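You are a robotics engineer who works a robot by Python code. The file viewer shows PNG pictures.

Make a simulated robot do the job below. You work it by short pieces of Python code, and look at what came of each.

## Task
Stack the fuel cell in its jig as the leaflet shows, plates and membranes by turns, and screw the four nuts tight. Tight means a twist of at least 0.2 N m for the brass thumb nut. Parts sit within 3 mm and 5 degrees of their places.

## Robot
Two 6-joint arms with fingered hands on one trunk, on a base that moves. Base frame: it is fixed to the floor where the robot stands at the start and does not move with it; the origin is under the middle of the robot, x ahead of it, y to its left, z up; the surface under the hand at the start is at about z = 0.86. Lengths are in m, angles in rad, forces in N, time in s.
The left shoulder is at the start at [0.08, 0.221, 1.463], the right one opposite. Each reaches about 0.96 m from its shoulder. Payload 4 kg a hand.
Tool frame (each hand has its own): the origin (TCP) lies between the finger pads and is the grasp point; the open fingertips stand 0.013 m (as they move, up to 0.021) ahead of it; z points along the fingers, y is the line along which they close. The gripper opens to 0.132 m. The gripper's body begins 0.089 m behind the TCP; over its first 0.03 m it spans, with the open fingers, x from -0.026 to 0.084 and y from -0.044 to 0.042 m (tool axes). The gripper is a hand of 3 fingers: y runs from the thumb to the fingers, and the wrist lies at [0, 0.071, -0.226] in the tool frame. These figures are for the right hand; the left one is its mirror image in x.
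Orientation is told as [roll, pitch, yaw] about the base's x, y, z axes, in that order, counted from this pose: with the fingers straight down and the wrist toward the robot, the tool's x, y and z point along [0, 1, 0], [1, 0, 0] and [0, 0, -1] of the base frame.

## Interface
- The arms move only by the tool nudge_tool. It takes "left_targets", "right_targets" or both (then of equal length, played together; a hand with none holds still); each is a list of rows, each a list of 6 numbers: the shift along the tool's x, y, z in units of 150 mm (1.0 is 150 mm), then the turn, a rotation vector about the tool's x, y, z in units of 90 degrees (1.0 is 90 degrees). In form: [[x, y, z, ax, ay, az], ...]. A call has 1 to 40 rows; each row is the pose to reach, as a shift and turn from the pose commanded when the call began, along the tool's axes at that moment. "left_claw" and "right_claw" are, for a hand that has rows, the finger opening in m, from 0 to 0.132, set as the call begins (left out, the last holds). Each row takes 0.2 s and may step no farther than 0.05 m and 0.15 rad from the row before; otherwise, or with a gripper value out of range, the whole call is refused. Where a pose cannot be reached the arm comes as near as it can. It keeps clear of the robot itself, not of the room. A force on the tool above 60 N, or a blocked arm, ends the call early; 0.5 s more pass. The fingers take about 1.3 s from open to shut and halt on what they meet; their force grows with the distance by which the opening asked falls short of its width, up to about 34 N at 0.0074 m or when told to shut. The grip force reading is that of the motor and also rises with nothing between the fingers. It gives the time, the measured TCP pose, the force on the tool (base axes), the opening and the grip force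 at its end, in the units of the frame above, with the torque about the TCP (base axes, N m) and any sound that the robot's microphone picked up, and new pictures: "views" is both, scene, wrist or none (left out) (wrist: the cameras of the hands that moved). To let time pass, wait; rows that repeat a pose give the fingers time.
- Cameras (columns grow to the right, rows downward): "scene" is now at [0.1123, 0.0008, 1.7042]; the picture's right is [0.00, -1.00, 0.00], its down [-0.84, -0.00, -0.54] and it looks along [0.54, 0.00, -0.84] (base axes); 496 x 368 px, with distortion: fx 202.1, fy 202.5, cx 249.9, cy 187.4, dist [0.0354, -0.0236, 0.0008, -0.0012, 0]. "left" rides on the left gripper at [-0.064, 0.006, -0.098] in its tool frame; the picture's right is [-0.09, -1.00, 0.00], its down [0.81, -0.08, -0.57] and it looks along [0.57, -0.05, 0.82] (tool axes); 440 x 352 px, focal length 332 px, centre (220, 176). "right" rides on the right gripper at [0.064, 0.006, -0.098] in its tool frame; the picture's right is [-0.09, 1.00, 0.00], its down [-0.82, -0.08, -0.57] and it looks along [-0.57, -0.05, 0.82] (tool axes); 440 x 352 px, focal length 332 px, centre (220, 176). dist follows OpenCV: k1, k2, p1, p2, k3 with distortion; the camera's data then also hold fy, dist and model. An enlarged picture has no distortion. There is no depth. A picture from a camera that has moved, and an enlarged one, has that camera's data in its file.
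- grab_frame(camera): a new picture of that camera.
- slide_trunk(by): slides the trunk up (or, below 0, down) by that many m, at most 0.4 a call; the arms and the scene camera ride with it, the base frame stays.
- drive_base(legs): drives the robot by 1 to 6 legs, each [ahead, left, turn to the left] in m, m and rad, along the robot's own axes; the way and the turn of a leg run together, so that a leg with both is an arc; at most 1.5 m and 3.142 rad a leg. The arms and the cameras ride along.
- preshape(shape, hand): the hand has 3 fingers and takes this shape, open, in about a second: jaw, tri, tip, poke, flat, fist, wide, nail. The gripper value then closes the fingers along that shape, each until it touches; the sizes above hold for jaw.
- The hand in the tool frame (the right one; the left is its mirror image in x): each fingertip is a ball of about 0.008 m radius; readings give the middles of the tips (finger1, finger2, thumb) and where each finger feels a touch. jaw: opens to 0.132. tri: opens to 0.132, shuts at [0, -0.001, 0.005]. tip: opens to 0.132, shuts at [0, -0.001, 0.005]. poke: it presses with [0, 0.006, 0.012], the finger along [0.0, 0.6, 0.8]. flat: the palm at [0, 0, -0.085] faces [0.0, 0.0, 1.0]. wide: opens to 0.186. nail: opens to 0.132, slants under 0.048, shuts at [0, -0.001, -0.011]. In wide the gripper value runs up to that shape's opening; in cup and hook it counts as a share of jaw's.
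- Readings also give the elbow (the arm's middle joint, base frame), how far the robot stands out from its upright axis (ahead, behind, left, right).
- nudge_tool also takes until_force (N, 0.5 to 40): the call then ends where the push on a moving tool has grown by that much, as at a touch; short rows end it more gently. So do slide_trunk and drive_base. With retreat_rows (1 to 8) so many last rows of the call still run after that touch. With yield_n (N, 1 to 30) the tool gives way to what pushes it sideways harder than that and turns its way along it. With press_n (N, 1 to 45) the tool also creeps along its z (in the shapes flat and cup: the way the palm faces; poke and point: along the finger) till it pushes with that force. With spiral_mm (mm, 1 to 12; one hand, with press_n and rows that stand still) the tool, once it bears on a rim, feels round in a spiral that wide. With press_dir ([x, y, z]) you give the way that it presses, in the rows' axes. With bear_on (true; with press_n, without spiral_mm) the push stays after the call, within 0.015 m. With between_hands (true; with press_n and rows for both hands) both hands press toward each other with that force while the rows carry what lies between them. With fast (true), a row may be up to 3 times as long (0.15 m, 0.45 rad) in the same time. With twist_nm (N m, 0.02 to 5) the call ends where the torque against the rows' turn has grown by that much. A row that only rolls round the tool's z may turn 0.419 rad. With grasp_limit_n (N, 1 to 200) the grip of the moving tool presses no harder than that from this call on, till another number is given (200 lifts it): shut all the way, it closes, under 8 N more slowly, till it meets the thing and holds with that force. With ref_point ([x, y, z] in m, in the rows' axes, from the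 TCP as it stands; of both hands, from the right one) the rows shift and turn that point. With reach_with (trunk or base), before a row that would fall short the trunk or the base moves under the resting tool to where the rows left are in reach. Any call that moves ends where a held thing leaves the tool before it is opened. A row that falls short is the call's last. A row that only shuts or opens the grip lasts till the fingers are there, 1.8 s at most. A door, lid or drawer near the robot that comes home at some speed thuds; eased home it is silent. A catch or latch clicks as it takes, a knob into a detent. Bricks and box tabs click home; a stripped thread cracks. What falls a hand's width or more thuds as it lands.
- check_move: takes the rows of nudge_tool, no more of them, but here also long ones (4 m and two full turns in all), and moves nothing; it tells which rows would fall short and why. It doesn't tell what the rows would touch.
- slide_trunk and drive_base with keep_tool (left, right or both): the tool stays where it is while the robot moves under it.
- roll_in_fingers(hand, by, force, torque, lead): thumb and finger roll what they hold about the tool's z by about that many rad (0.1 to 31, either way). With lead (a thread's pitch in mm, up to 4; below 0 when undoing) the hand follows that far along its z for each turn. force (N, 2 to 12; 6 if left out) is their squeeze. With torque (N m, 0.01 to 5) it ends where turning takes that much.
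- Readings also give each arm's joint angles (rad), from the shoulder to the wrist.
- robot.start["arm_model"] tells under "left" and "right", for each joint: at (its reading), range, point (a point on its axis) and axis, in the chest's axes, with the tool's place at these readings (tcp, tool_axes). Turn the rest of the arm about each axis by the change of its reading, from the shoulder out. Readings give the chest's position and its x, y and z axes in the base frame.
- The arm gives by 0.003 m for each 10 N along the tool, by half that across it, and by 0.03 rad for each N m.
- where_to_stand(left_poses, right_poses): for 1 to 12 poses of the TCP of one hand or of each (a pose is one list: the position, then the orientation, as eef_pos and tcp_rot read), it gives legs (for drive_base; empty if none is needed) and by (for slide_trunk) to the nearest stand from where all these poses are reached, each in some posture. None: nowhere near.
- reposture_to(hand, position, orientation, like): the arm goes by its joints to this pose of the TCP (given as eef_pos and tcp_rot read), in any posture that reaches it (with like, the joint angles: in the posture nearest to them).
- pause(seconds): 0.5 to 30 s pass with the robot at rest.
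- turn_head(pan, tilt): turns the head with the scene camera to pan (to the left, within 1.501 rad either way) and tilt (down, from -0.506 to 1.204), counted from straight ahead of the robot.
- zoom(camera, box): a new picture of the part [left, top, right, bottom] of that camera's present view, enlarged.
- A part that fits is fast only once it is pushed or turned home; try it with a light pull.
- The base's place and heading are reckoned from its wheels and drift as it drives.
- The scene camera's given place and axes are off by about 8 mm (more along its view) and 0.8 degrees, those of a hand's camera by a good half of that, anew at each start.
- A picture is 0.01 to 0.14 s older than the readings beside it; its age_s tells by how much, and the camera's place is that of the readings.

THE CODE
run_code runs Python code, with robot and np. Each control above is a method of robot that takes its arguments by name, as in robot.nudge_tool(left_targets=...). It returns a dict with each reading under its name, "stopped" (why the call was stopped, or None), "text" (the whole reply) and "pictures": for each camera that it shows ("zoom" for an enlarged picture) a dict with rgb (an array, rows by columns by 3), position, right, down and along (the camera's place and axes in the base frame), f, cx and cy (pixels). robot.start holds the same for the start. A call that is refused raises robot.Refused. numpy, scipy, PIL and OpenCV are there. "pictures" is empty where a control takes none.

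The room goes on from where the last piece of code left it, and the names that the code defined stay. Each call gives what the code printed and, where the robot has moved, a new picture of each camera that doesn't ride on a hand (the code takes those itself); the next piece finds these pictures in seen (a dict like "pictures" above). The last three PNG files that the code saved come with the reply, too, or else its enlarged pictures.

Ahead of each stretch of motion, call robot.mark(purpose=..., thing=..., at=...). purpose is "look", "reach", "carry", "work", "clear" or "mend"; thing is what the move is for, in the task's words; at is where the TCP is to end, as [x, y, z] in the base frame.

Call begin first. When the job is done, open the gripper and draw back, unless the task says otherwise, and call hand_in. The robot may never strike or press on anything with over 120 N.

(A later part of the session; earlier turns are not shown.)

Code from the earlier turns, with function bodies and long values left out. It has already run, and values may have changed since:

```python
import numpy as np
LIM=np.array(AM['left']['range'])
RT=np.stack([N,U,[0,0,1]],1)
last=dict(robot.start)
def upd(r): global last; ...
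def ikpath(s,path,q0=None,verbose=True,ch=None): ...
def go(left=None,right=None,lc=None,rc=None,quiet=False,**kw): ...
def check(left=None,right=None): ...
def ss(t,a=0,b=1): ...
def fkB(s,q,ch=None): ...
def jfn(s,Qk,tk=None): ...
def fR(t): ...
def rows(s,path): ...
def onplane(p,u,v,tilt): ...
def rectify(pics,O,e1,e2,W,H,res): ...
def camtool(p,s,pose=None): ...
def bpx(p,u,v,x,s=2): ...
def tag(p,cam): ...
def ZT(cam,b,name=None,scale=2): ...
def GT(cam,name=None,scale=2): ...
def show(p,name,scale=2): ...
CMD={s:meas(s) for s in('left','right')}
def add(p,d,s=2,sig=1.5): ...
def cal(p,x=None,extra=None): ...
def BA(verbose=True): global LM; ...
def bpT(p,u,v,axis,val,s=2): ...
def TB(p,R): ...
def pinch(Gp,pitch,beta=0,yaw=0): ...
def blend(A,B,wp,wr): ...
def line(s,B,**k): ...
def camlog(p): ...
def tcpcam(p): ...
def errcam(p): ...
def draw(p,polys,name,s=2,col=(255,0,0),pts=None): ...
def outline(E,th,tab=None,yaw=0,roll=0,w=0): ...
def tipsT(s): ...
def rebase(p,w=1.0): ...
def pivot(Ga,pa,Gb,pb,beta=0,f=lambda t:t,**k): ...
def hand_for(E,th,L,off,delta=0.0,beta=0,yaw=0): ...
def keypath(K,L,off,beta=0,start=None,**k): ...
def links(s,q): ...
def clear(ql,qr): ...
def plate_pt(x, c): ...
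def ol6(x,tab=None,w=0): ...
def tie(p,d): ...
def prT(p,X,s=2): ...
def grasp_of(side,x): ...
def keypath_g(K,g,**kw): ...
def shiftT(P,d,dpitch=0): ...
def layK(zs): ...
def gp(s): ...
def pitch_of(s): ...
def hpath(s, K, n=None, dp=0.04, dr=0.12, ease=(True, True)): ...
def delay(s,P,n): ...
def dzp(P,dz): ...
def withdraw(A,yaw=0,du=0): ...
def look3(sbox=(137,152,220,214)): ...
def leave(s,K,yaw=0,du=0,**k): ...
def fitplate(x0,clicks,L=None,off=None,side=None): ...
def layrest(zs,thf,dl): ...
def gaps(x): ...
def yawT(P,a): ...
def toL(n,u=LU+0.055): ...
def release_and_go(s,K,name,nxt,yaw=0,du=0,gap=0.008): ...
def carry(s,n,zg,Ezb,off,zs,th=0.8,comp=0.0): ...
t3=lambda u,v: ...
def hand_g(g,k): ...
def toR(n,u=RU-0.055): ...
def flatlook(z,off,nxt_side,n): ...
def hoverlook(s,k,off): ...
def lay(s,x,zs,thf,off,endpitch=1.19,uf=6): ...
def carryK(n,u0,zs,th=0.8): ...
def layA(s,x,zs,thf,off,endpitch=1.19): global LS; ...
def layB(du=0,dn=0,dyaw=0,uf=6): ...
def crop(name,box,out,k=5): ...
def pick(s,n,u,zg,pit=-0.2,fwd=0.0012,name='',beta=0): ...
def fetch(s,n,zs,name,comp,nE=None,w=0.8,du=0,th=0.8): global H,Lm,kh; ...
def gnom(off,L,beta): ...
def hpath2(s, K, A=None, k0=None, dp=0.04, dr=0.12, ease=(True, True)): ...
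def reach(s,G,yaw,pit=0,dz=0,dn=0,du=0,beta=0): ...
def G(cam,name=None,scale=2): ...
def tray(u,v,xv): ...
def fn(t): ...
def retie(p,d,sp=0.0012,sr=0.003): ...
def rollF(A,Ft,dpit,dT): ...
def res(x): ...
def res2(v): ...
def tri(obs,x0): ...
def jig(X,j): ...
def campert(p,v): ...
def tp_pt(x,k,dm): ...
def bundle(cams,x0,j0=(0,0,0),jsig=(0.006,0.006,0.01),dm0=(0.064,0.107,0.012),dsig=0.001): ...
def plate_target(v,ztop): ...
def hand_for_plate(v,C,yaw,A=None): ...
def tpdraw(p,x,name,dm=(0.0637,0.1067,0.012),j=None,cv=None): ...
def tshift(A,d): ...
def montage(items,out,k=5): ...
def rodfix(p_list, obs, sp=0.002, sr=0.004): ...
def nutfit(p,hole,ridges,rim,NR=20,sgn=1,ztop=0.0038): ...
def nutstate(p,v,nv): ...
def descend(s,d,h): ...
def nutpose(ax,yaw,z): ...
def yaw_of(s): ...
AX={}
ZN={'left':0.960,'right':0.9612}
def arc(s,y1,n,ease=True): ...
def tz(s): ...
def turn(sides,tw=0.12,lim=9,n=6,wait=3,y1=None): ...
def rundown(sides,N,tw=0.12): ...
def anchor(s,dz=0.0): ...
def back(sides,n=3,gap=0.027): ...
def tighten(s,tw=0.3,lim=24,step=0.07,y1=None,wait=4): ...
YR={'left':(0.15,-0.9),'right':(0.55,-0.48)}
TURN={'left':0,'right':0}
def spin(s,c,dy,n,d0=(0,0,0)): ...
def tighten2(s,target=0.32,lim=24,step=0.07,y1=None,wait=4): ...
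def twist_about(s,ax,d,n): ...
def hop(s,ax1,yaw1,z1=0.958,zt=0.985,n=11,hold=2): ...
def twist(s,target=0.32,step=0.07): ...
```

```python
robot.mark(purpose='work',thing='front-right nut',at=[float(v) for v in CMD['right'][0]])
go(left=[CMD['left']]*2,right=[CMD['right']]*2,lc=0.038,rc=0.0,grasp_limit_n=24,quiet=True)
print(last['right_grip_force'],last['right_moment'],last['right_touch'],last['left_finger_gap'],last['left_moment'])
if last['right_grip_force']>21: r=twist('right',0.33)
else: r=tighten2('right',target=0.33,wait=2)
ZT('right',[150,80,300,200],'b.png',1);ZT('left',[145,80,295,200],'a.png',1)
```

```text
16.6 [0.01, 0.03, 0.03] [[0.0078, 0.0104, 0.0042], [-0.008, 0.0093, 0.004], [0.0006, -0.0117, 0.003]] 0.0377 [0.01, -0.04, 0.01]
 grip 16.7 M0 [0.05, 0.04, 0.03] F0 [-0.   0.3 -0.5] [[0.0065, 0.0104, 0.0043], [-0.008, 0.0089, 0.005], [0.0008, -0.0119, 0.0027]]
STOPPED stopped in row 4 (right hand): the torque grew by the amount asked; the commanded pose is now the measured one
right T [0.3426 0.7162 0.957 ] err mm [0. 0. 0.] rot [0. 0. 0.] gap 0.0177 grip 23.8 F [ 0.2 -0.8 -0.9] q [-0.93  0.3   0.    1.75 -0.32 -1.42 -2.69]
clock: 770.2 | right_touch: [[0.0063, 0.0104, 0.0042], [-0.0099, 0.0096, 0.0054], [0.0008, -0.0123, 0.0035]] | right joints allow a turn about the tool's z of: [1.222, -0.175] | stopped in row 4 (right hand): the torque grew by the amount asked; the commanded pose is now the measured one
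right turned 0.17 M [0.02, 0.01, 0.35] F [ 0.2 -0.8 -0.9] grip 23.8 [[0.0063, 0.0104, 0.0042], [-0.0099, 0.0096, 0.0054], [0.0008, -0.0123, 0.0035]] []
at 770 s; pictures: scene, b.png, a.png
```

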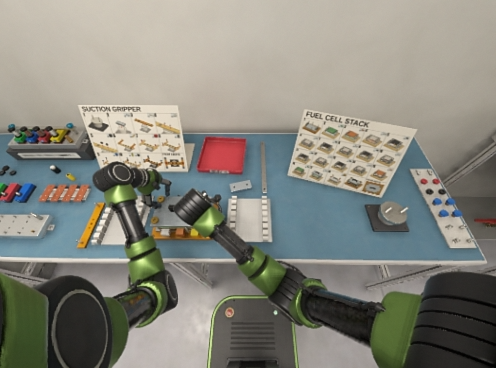

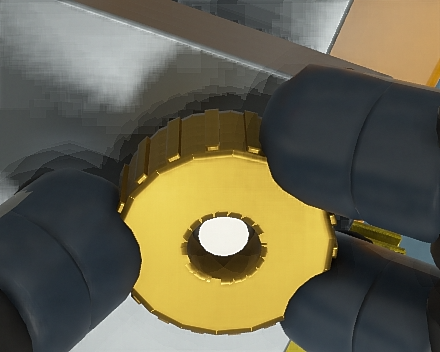

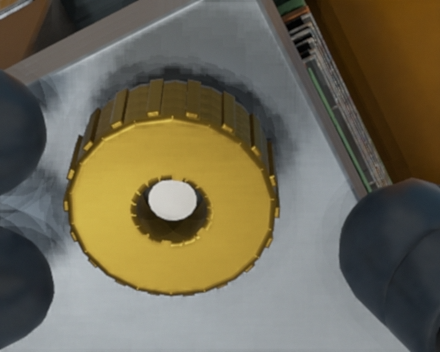

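```python
def away(s,ax1,yaw1,z1,n=11,hold=2):
    anchor(s);a0=AX[s].copy();z0=ZN[s];y0=yaw_of(s);ax1=np.array(ax1)
    out=[nutpose(a0,y0,z0)]*hold
    for t in np.arange(1,n+1)/n:
        h=ss(t,0.25,1.0);up=ss(t,-0.04,0.85)
        out.append(nutpose(a0+(ax1-a0)*h,y0+(yaw1-y0)*h,z0+(z1-z0)*up))
    return out
PL=away('left',(0.37,1.02),-0.55,1.09,n=12,hold=3);PR=away('right',(0.31,0.56),0.3,1.09,n=12,hold=3)
for a,b in zip(PL,PR): print((RT.T@a[0]).round(4),(RT.T@b[0]).round(4))
QL=ikpath('left',PL);QR=ikpath('right',PR)
cl=[clear(a,b) for a,b in zip(QL,QR)];print(np.round(cl,3))
r=check(PL,PR)
```

```text
[0.4325 0.8893 0.9562] [0.3426 0.7162 0.957 ]
[0.4325 0.8893 0.9562] [0.3426 0.7162 0.957 ]
[0.4325 0.8893 0.9562] [0.3426 0.7162 0.957 ]
[0.4325 0.8893 0.9632] [0.3426 0.7162 0.964 ]
[0.4325 0.8893 0.9745] [0.3426 0.7162 0.9752]
[0.4325 0.8893 0.9896] [0.3426 0.7162 0.9902]
[0.4304 0.8937 1.0071] [0.3415 0.7109 1.0076]
[0.4247 0.9057 1.0257] [0.3386 0.6966 1.0261]
[0.4165 0.923  1.0442] [0.3343 0.6758 1.0445]
[0.4068 0.9436 1.0612] [0.3293 0.6512 1.0613]
[0.3965 0.9652 1.0753] [0.3241 0.6253 1.0754]
[0.3868 0.9858 1.0853] [0.3191 0.6007 1.0853]
[0.3786 1.0031 1.0899] [0.3149 0.58   1.0899]
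[0.3729 1.0151 1.09  ] [0.3119 0.5656 1.09  ]
[0.3708 1.0195 1.09  ] [0.3109 0.5603 1.09  ]
left rows 15 min margins [ 1.1   1.32  9.    0.51  2.07 -0.06  0.59] max step [0.06 0.03 0.   0.03 0.04 0.06 0.02] end [ 0.76  0.42  0.    2.01  0.79 -2.06  2.34]
right rows 15 min margins [0.94 1.37 9.   0.22 2.54 0.11 0.12] max step [0.03 0.02 0.   0.09 0.   0.07 0.03] end [-0.75  0.22  0.    2.35 -0.3  -1.89 -2.88]
[0.178 0.178 0.178 0.178 0.178 0.178 0.186 0.207 0.235 0.266 0.283 0.299 0.312 0.322 0.325]
left hand would fall short: row 12, 13, 14, 15 (row 12: joint 5 at its end (1 is at the shoulder); short by 0.018 m and 0.0 rad; the last pose is in reach with the trunk moved by 0.05 m; with reach_with the robot looks for a place from which the rows are in reach)
left fingertips at the last pose, as now bent (base frame): [[1.035, 0.384, 1.084], [1.011, 0.38, 1.085], [1.03, 0.328, 1.086]]
right fingertips at the last pose, as now bent (base frame): [[0.612, 0.11, 1.086], [0.625, 0.131, 1.085], [0.645, 0.103, 1.087]]
at 774 s; pictures: scene
```

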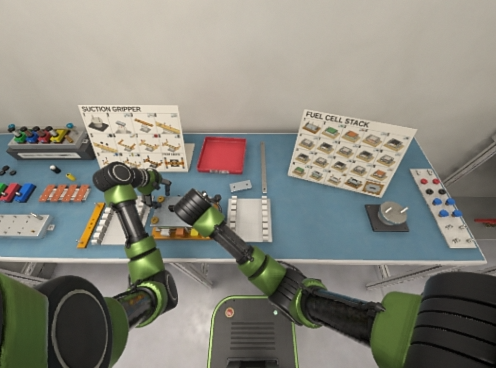

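```python
best=None
for yl in (-0.3,-0.2,-0.1):
    PL=away('left',(0.38,1.01),yl,1.085,n=12,hold=3);QL=ikpath('left',PL)
    mm=np.minimum(QL-LIM[:,0],LIM[:,1]-QL);mm[:,2]=9
    if best is None or mm.min()>best[0]: best=(mm.min(),yl,PL)
print(best[:2]);PL=best[2]
r=check(PL,PR)
if 'every row is in reach' in r['text']:
    robot.mark(purpose='clear',thing='fuel cell stack',at=[float(v) for v in PR[-1][0]])
    r=go(left=PL,right=PR,lc=0.042,rc=0.042)
    ZT('scene',[142,184,225,246],'s.png',2)
    show(GT('left'),'a.png',2);show(GT('right'),'b.png',2)
```

```text
left rows 15 min margins [1.15 1.32 9.   0.49 2.23 0.06 0.49] max step [0.05 0.03 0.   0.03 0.01 0.04 0.03] end [ 0.72  0.38  0.    2.06  0.63 -1.94  2.51]
left rows 15 min margins [1.16 1.32 9.   0.47 2.28 0.09 0.43] max step [0.05 0.03 0.   0.03 0.   0.04 0.04] end [ 0.71  0.37  0.    2.08  0.57 -1.91  2.57]
left rows 15 min margins [1.17 1.32 9.   0.46 2.28 0.12 0.36] max step [0.04 0.03 0.   0.03 0.01 0.04 0.04] end [ 0.7   0.36  0.    2.1   0.51 -1.88  2.64]
(np.float64(0.11852572201526068), -0.1)
every row is in reach
left fingertips at the last pose, as now bent (base frame): [[1.02, 0.37, 1.079], [1.0, 0.357, 1.08], [1.04, 0.318, 1.081]]
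right fingertips at the last pose, as now bent (base frame): [[0.612, 0.11, 1.086], [0.625, 0.131, 1.085], [0.645, 0.103, 1.087]]
left T [0.3816 1.0103 1.0856] err mm [0.7 0.3 0.6] rot [-0.002  0.    -0.01 ] gap 0.0425 grip 0.0 F [ 0.7  0.1 -0.1] q [ 0.7   0.35  0.    2.11  0.52 -1.9   2.64]
right T [0.3101 0.5611 1.0895] err mm [-0.8  0.8 -0.5] rot [-0.002 -0.002 -0.006] gap 0.0424 grip 0.1 F [ 0.   0.5 -0.3] q [-0.76  0.21  0.    2.36 -0.32 -1.91 -2.88]
clock: 778.1 | left joints allow a turn about the tool's z of: [0.349, -0.524] | right joints allow a turn about the tool's z of: [0.349, -0.175]
at 778 s; pictures: scene, s.png, a.png, b.png
```

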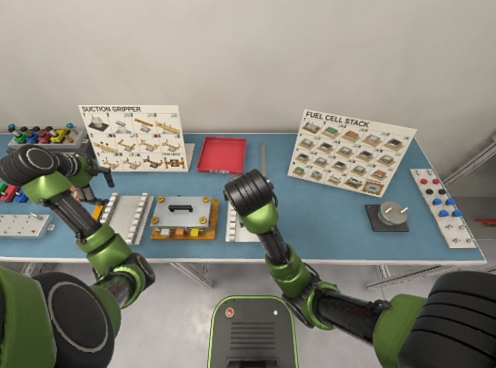

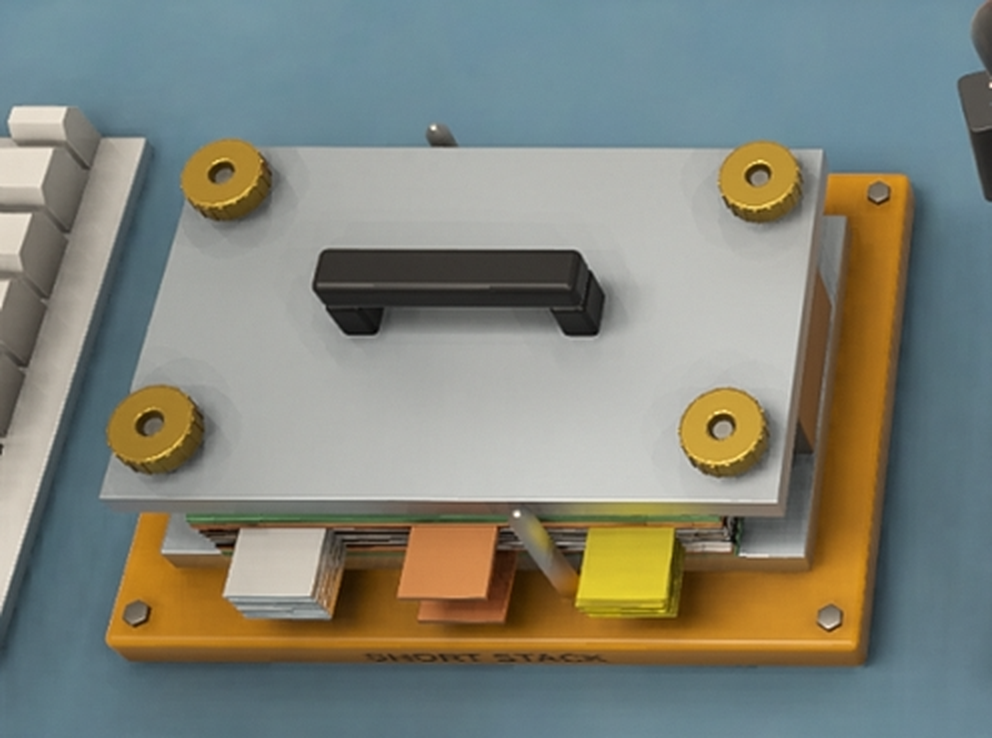

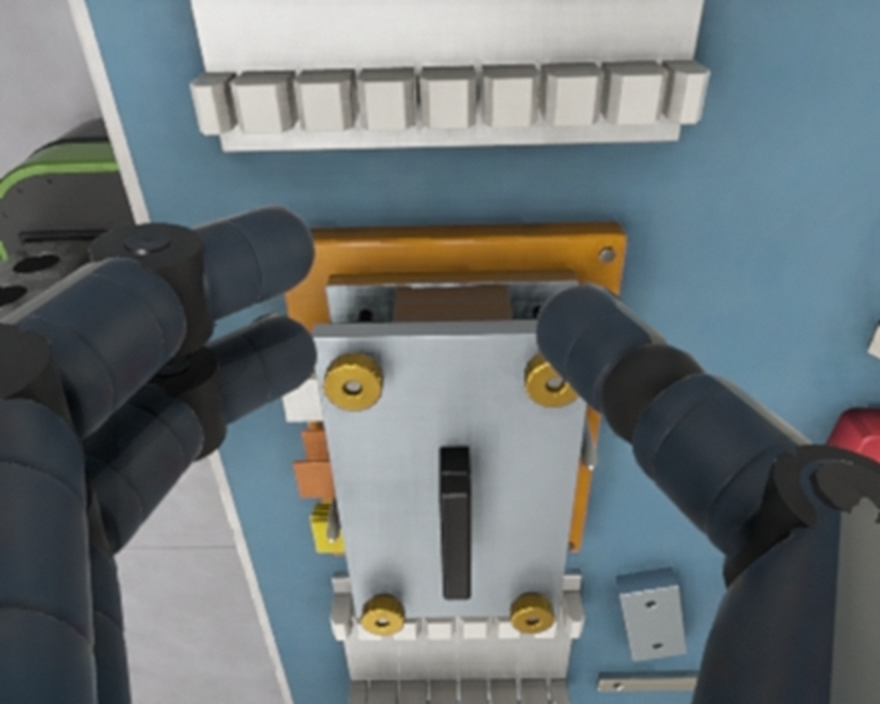

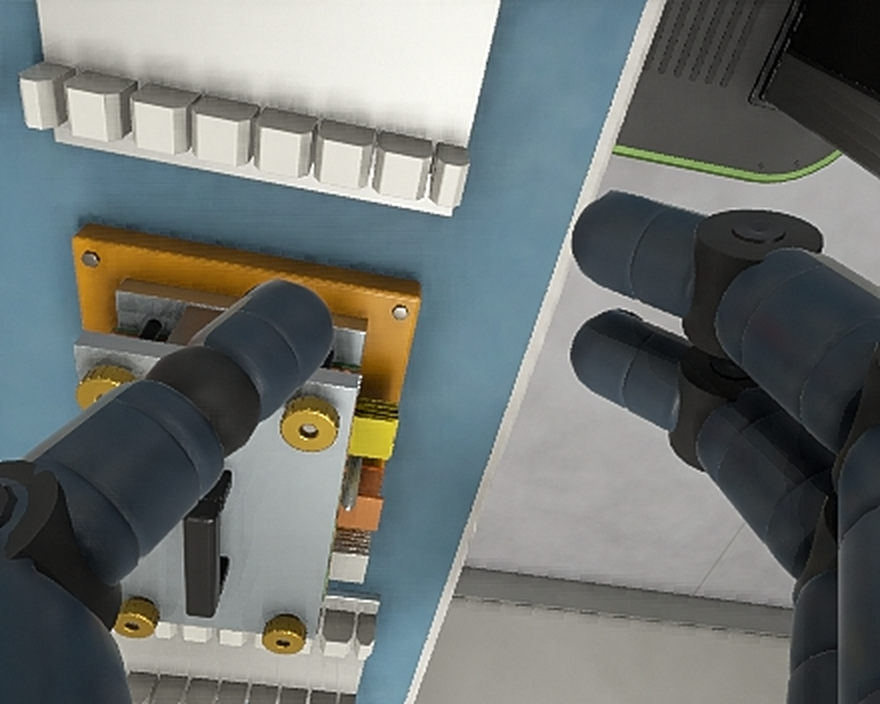

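```python
ZT('scene',[285,105,420,200],'l.png',2)
ZT('scene',[70,125,290,260],'s.png',2)
ZT('scene',[150,215,222,245],'t.png',2)
```

```text
at 778 s; pictures: l.png, s.png, t.png
```

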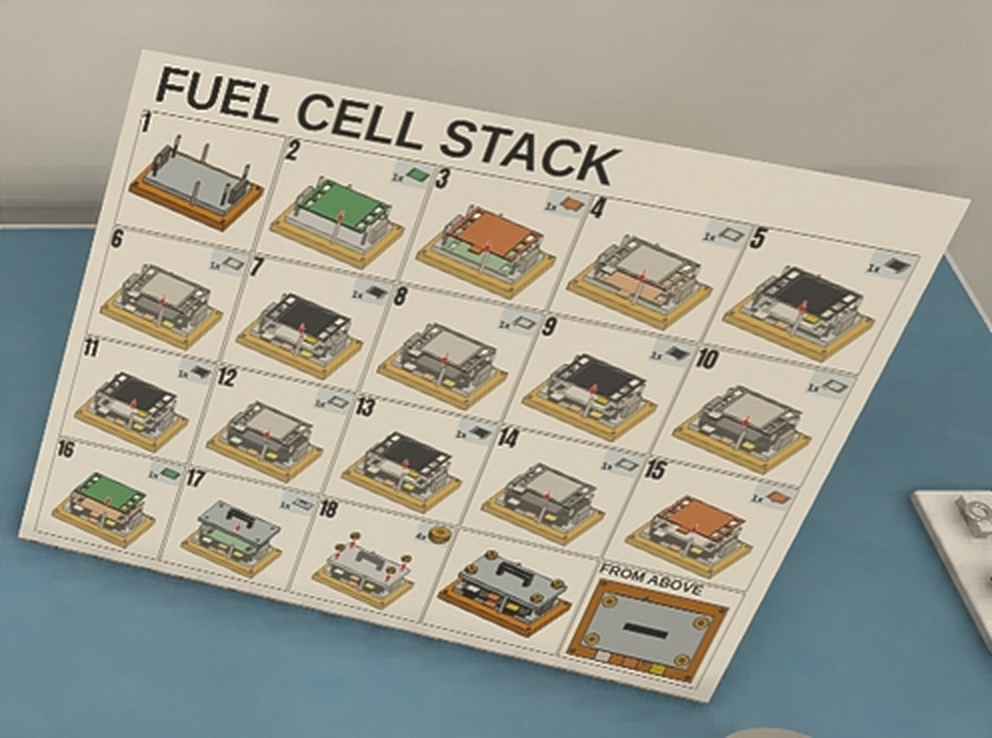

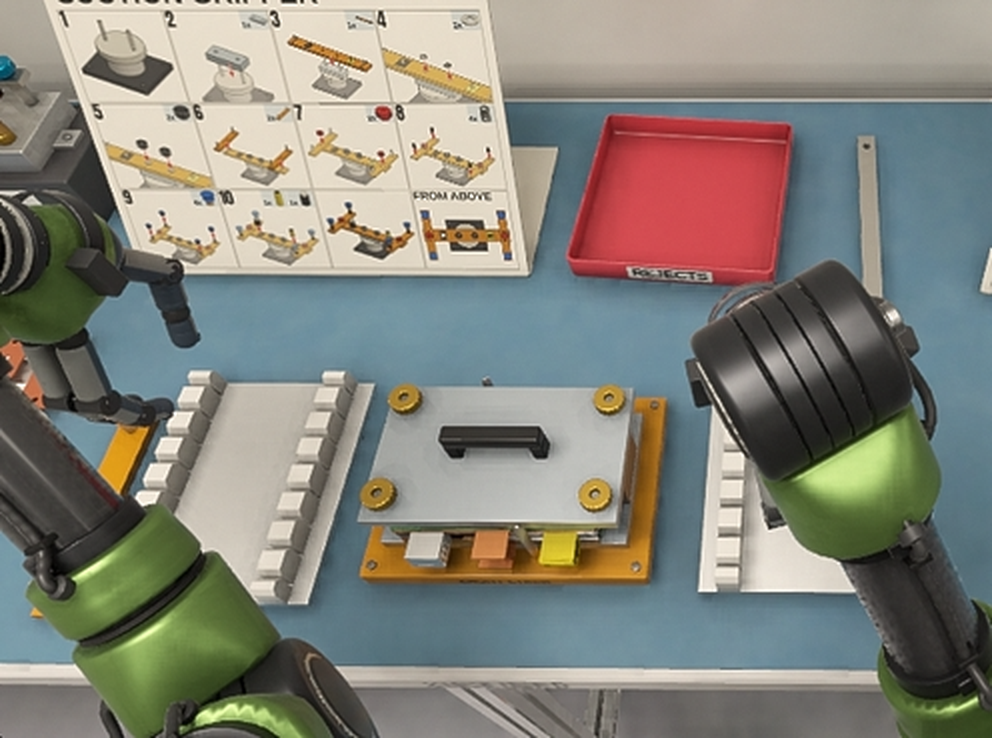

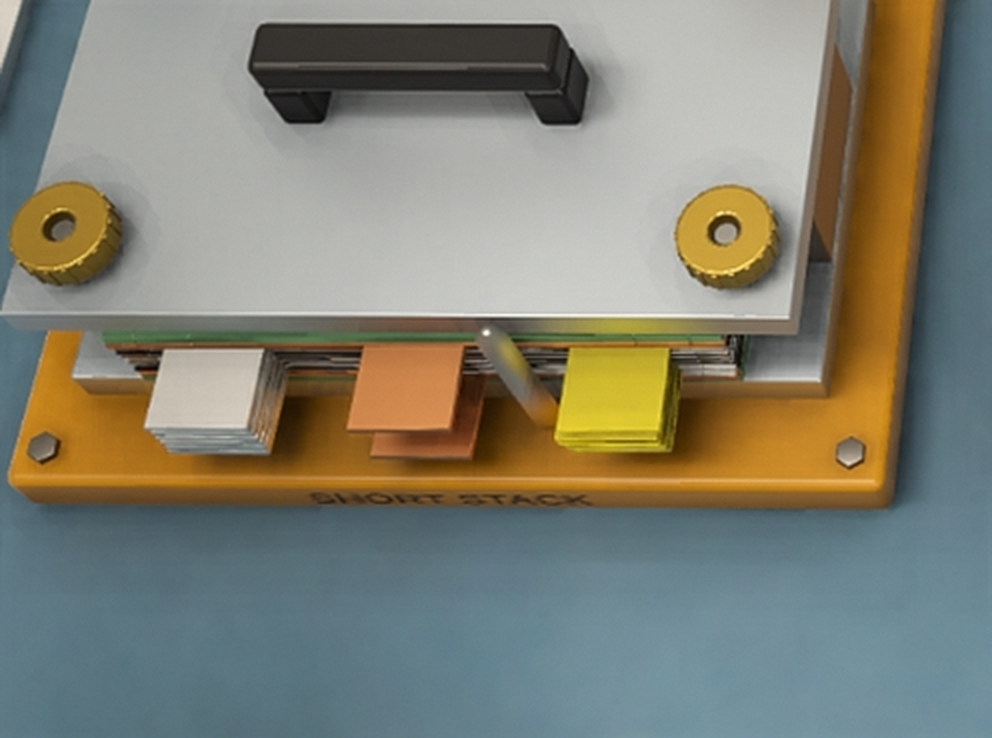

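Request:
hand_in()

```text
Handed in.
```

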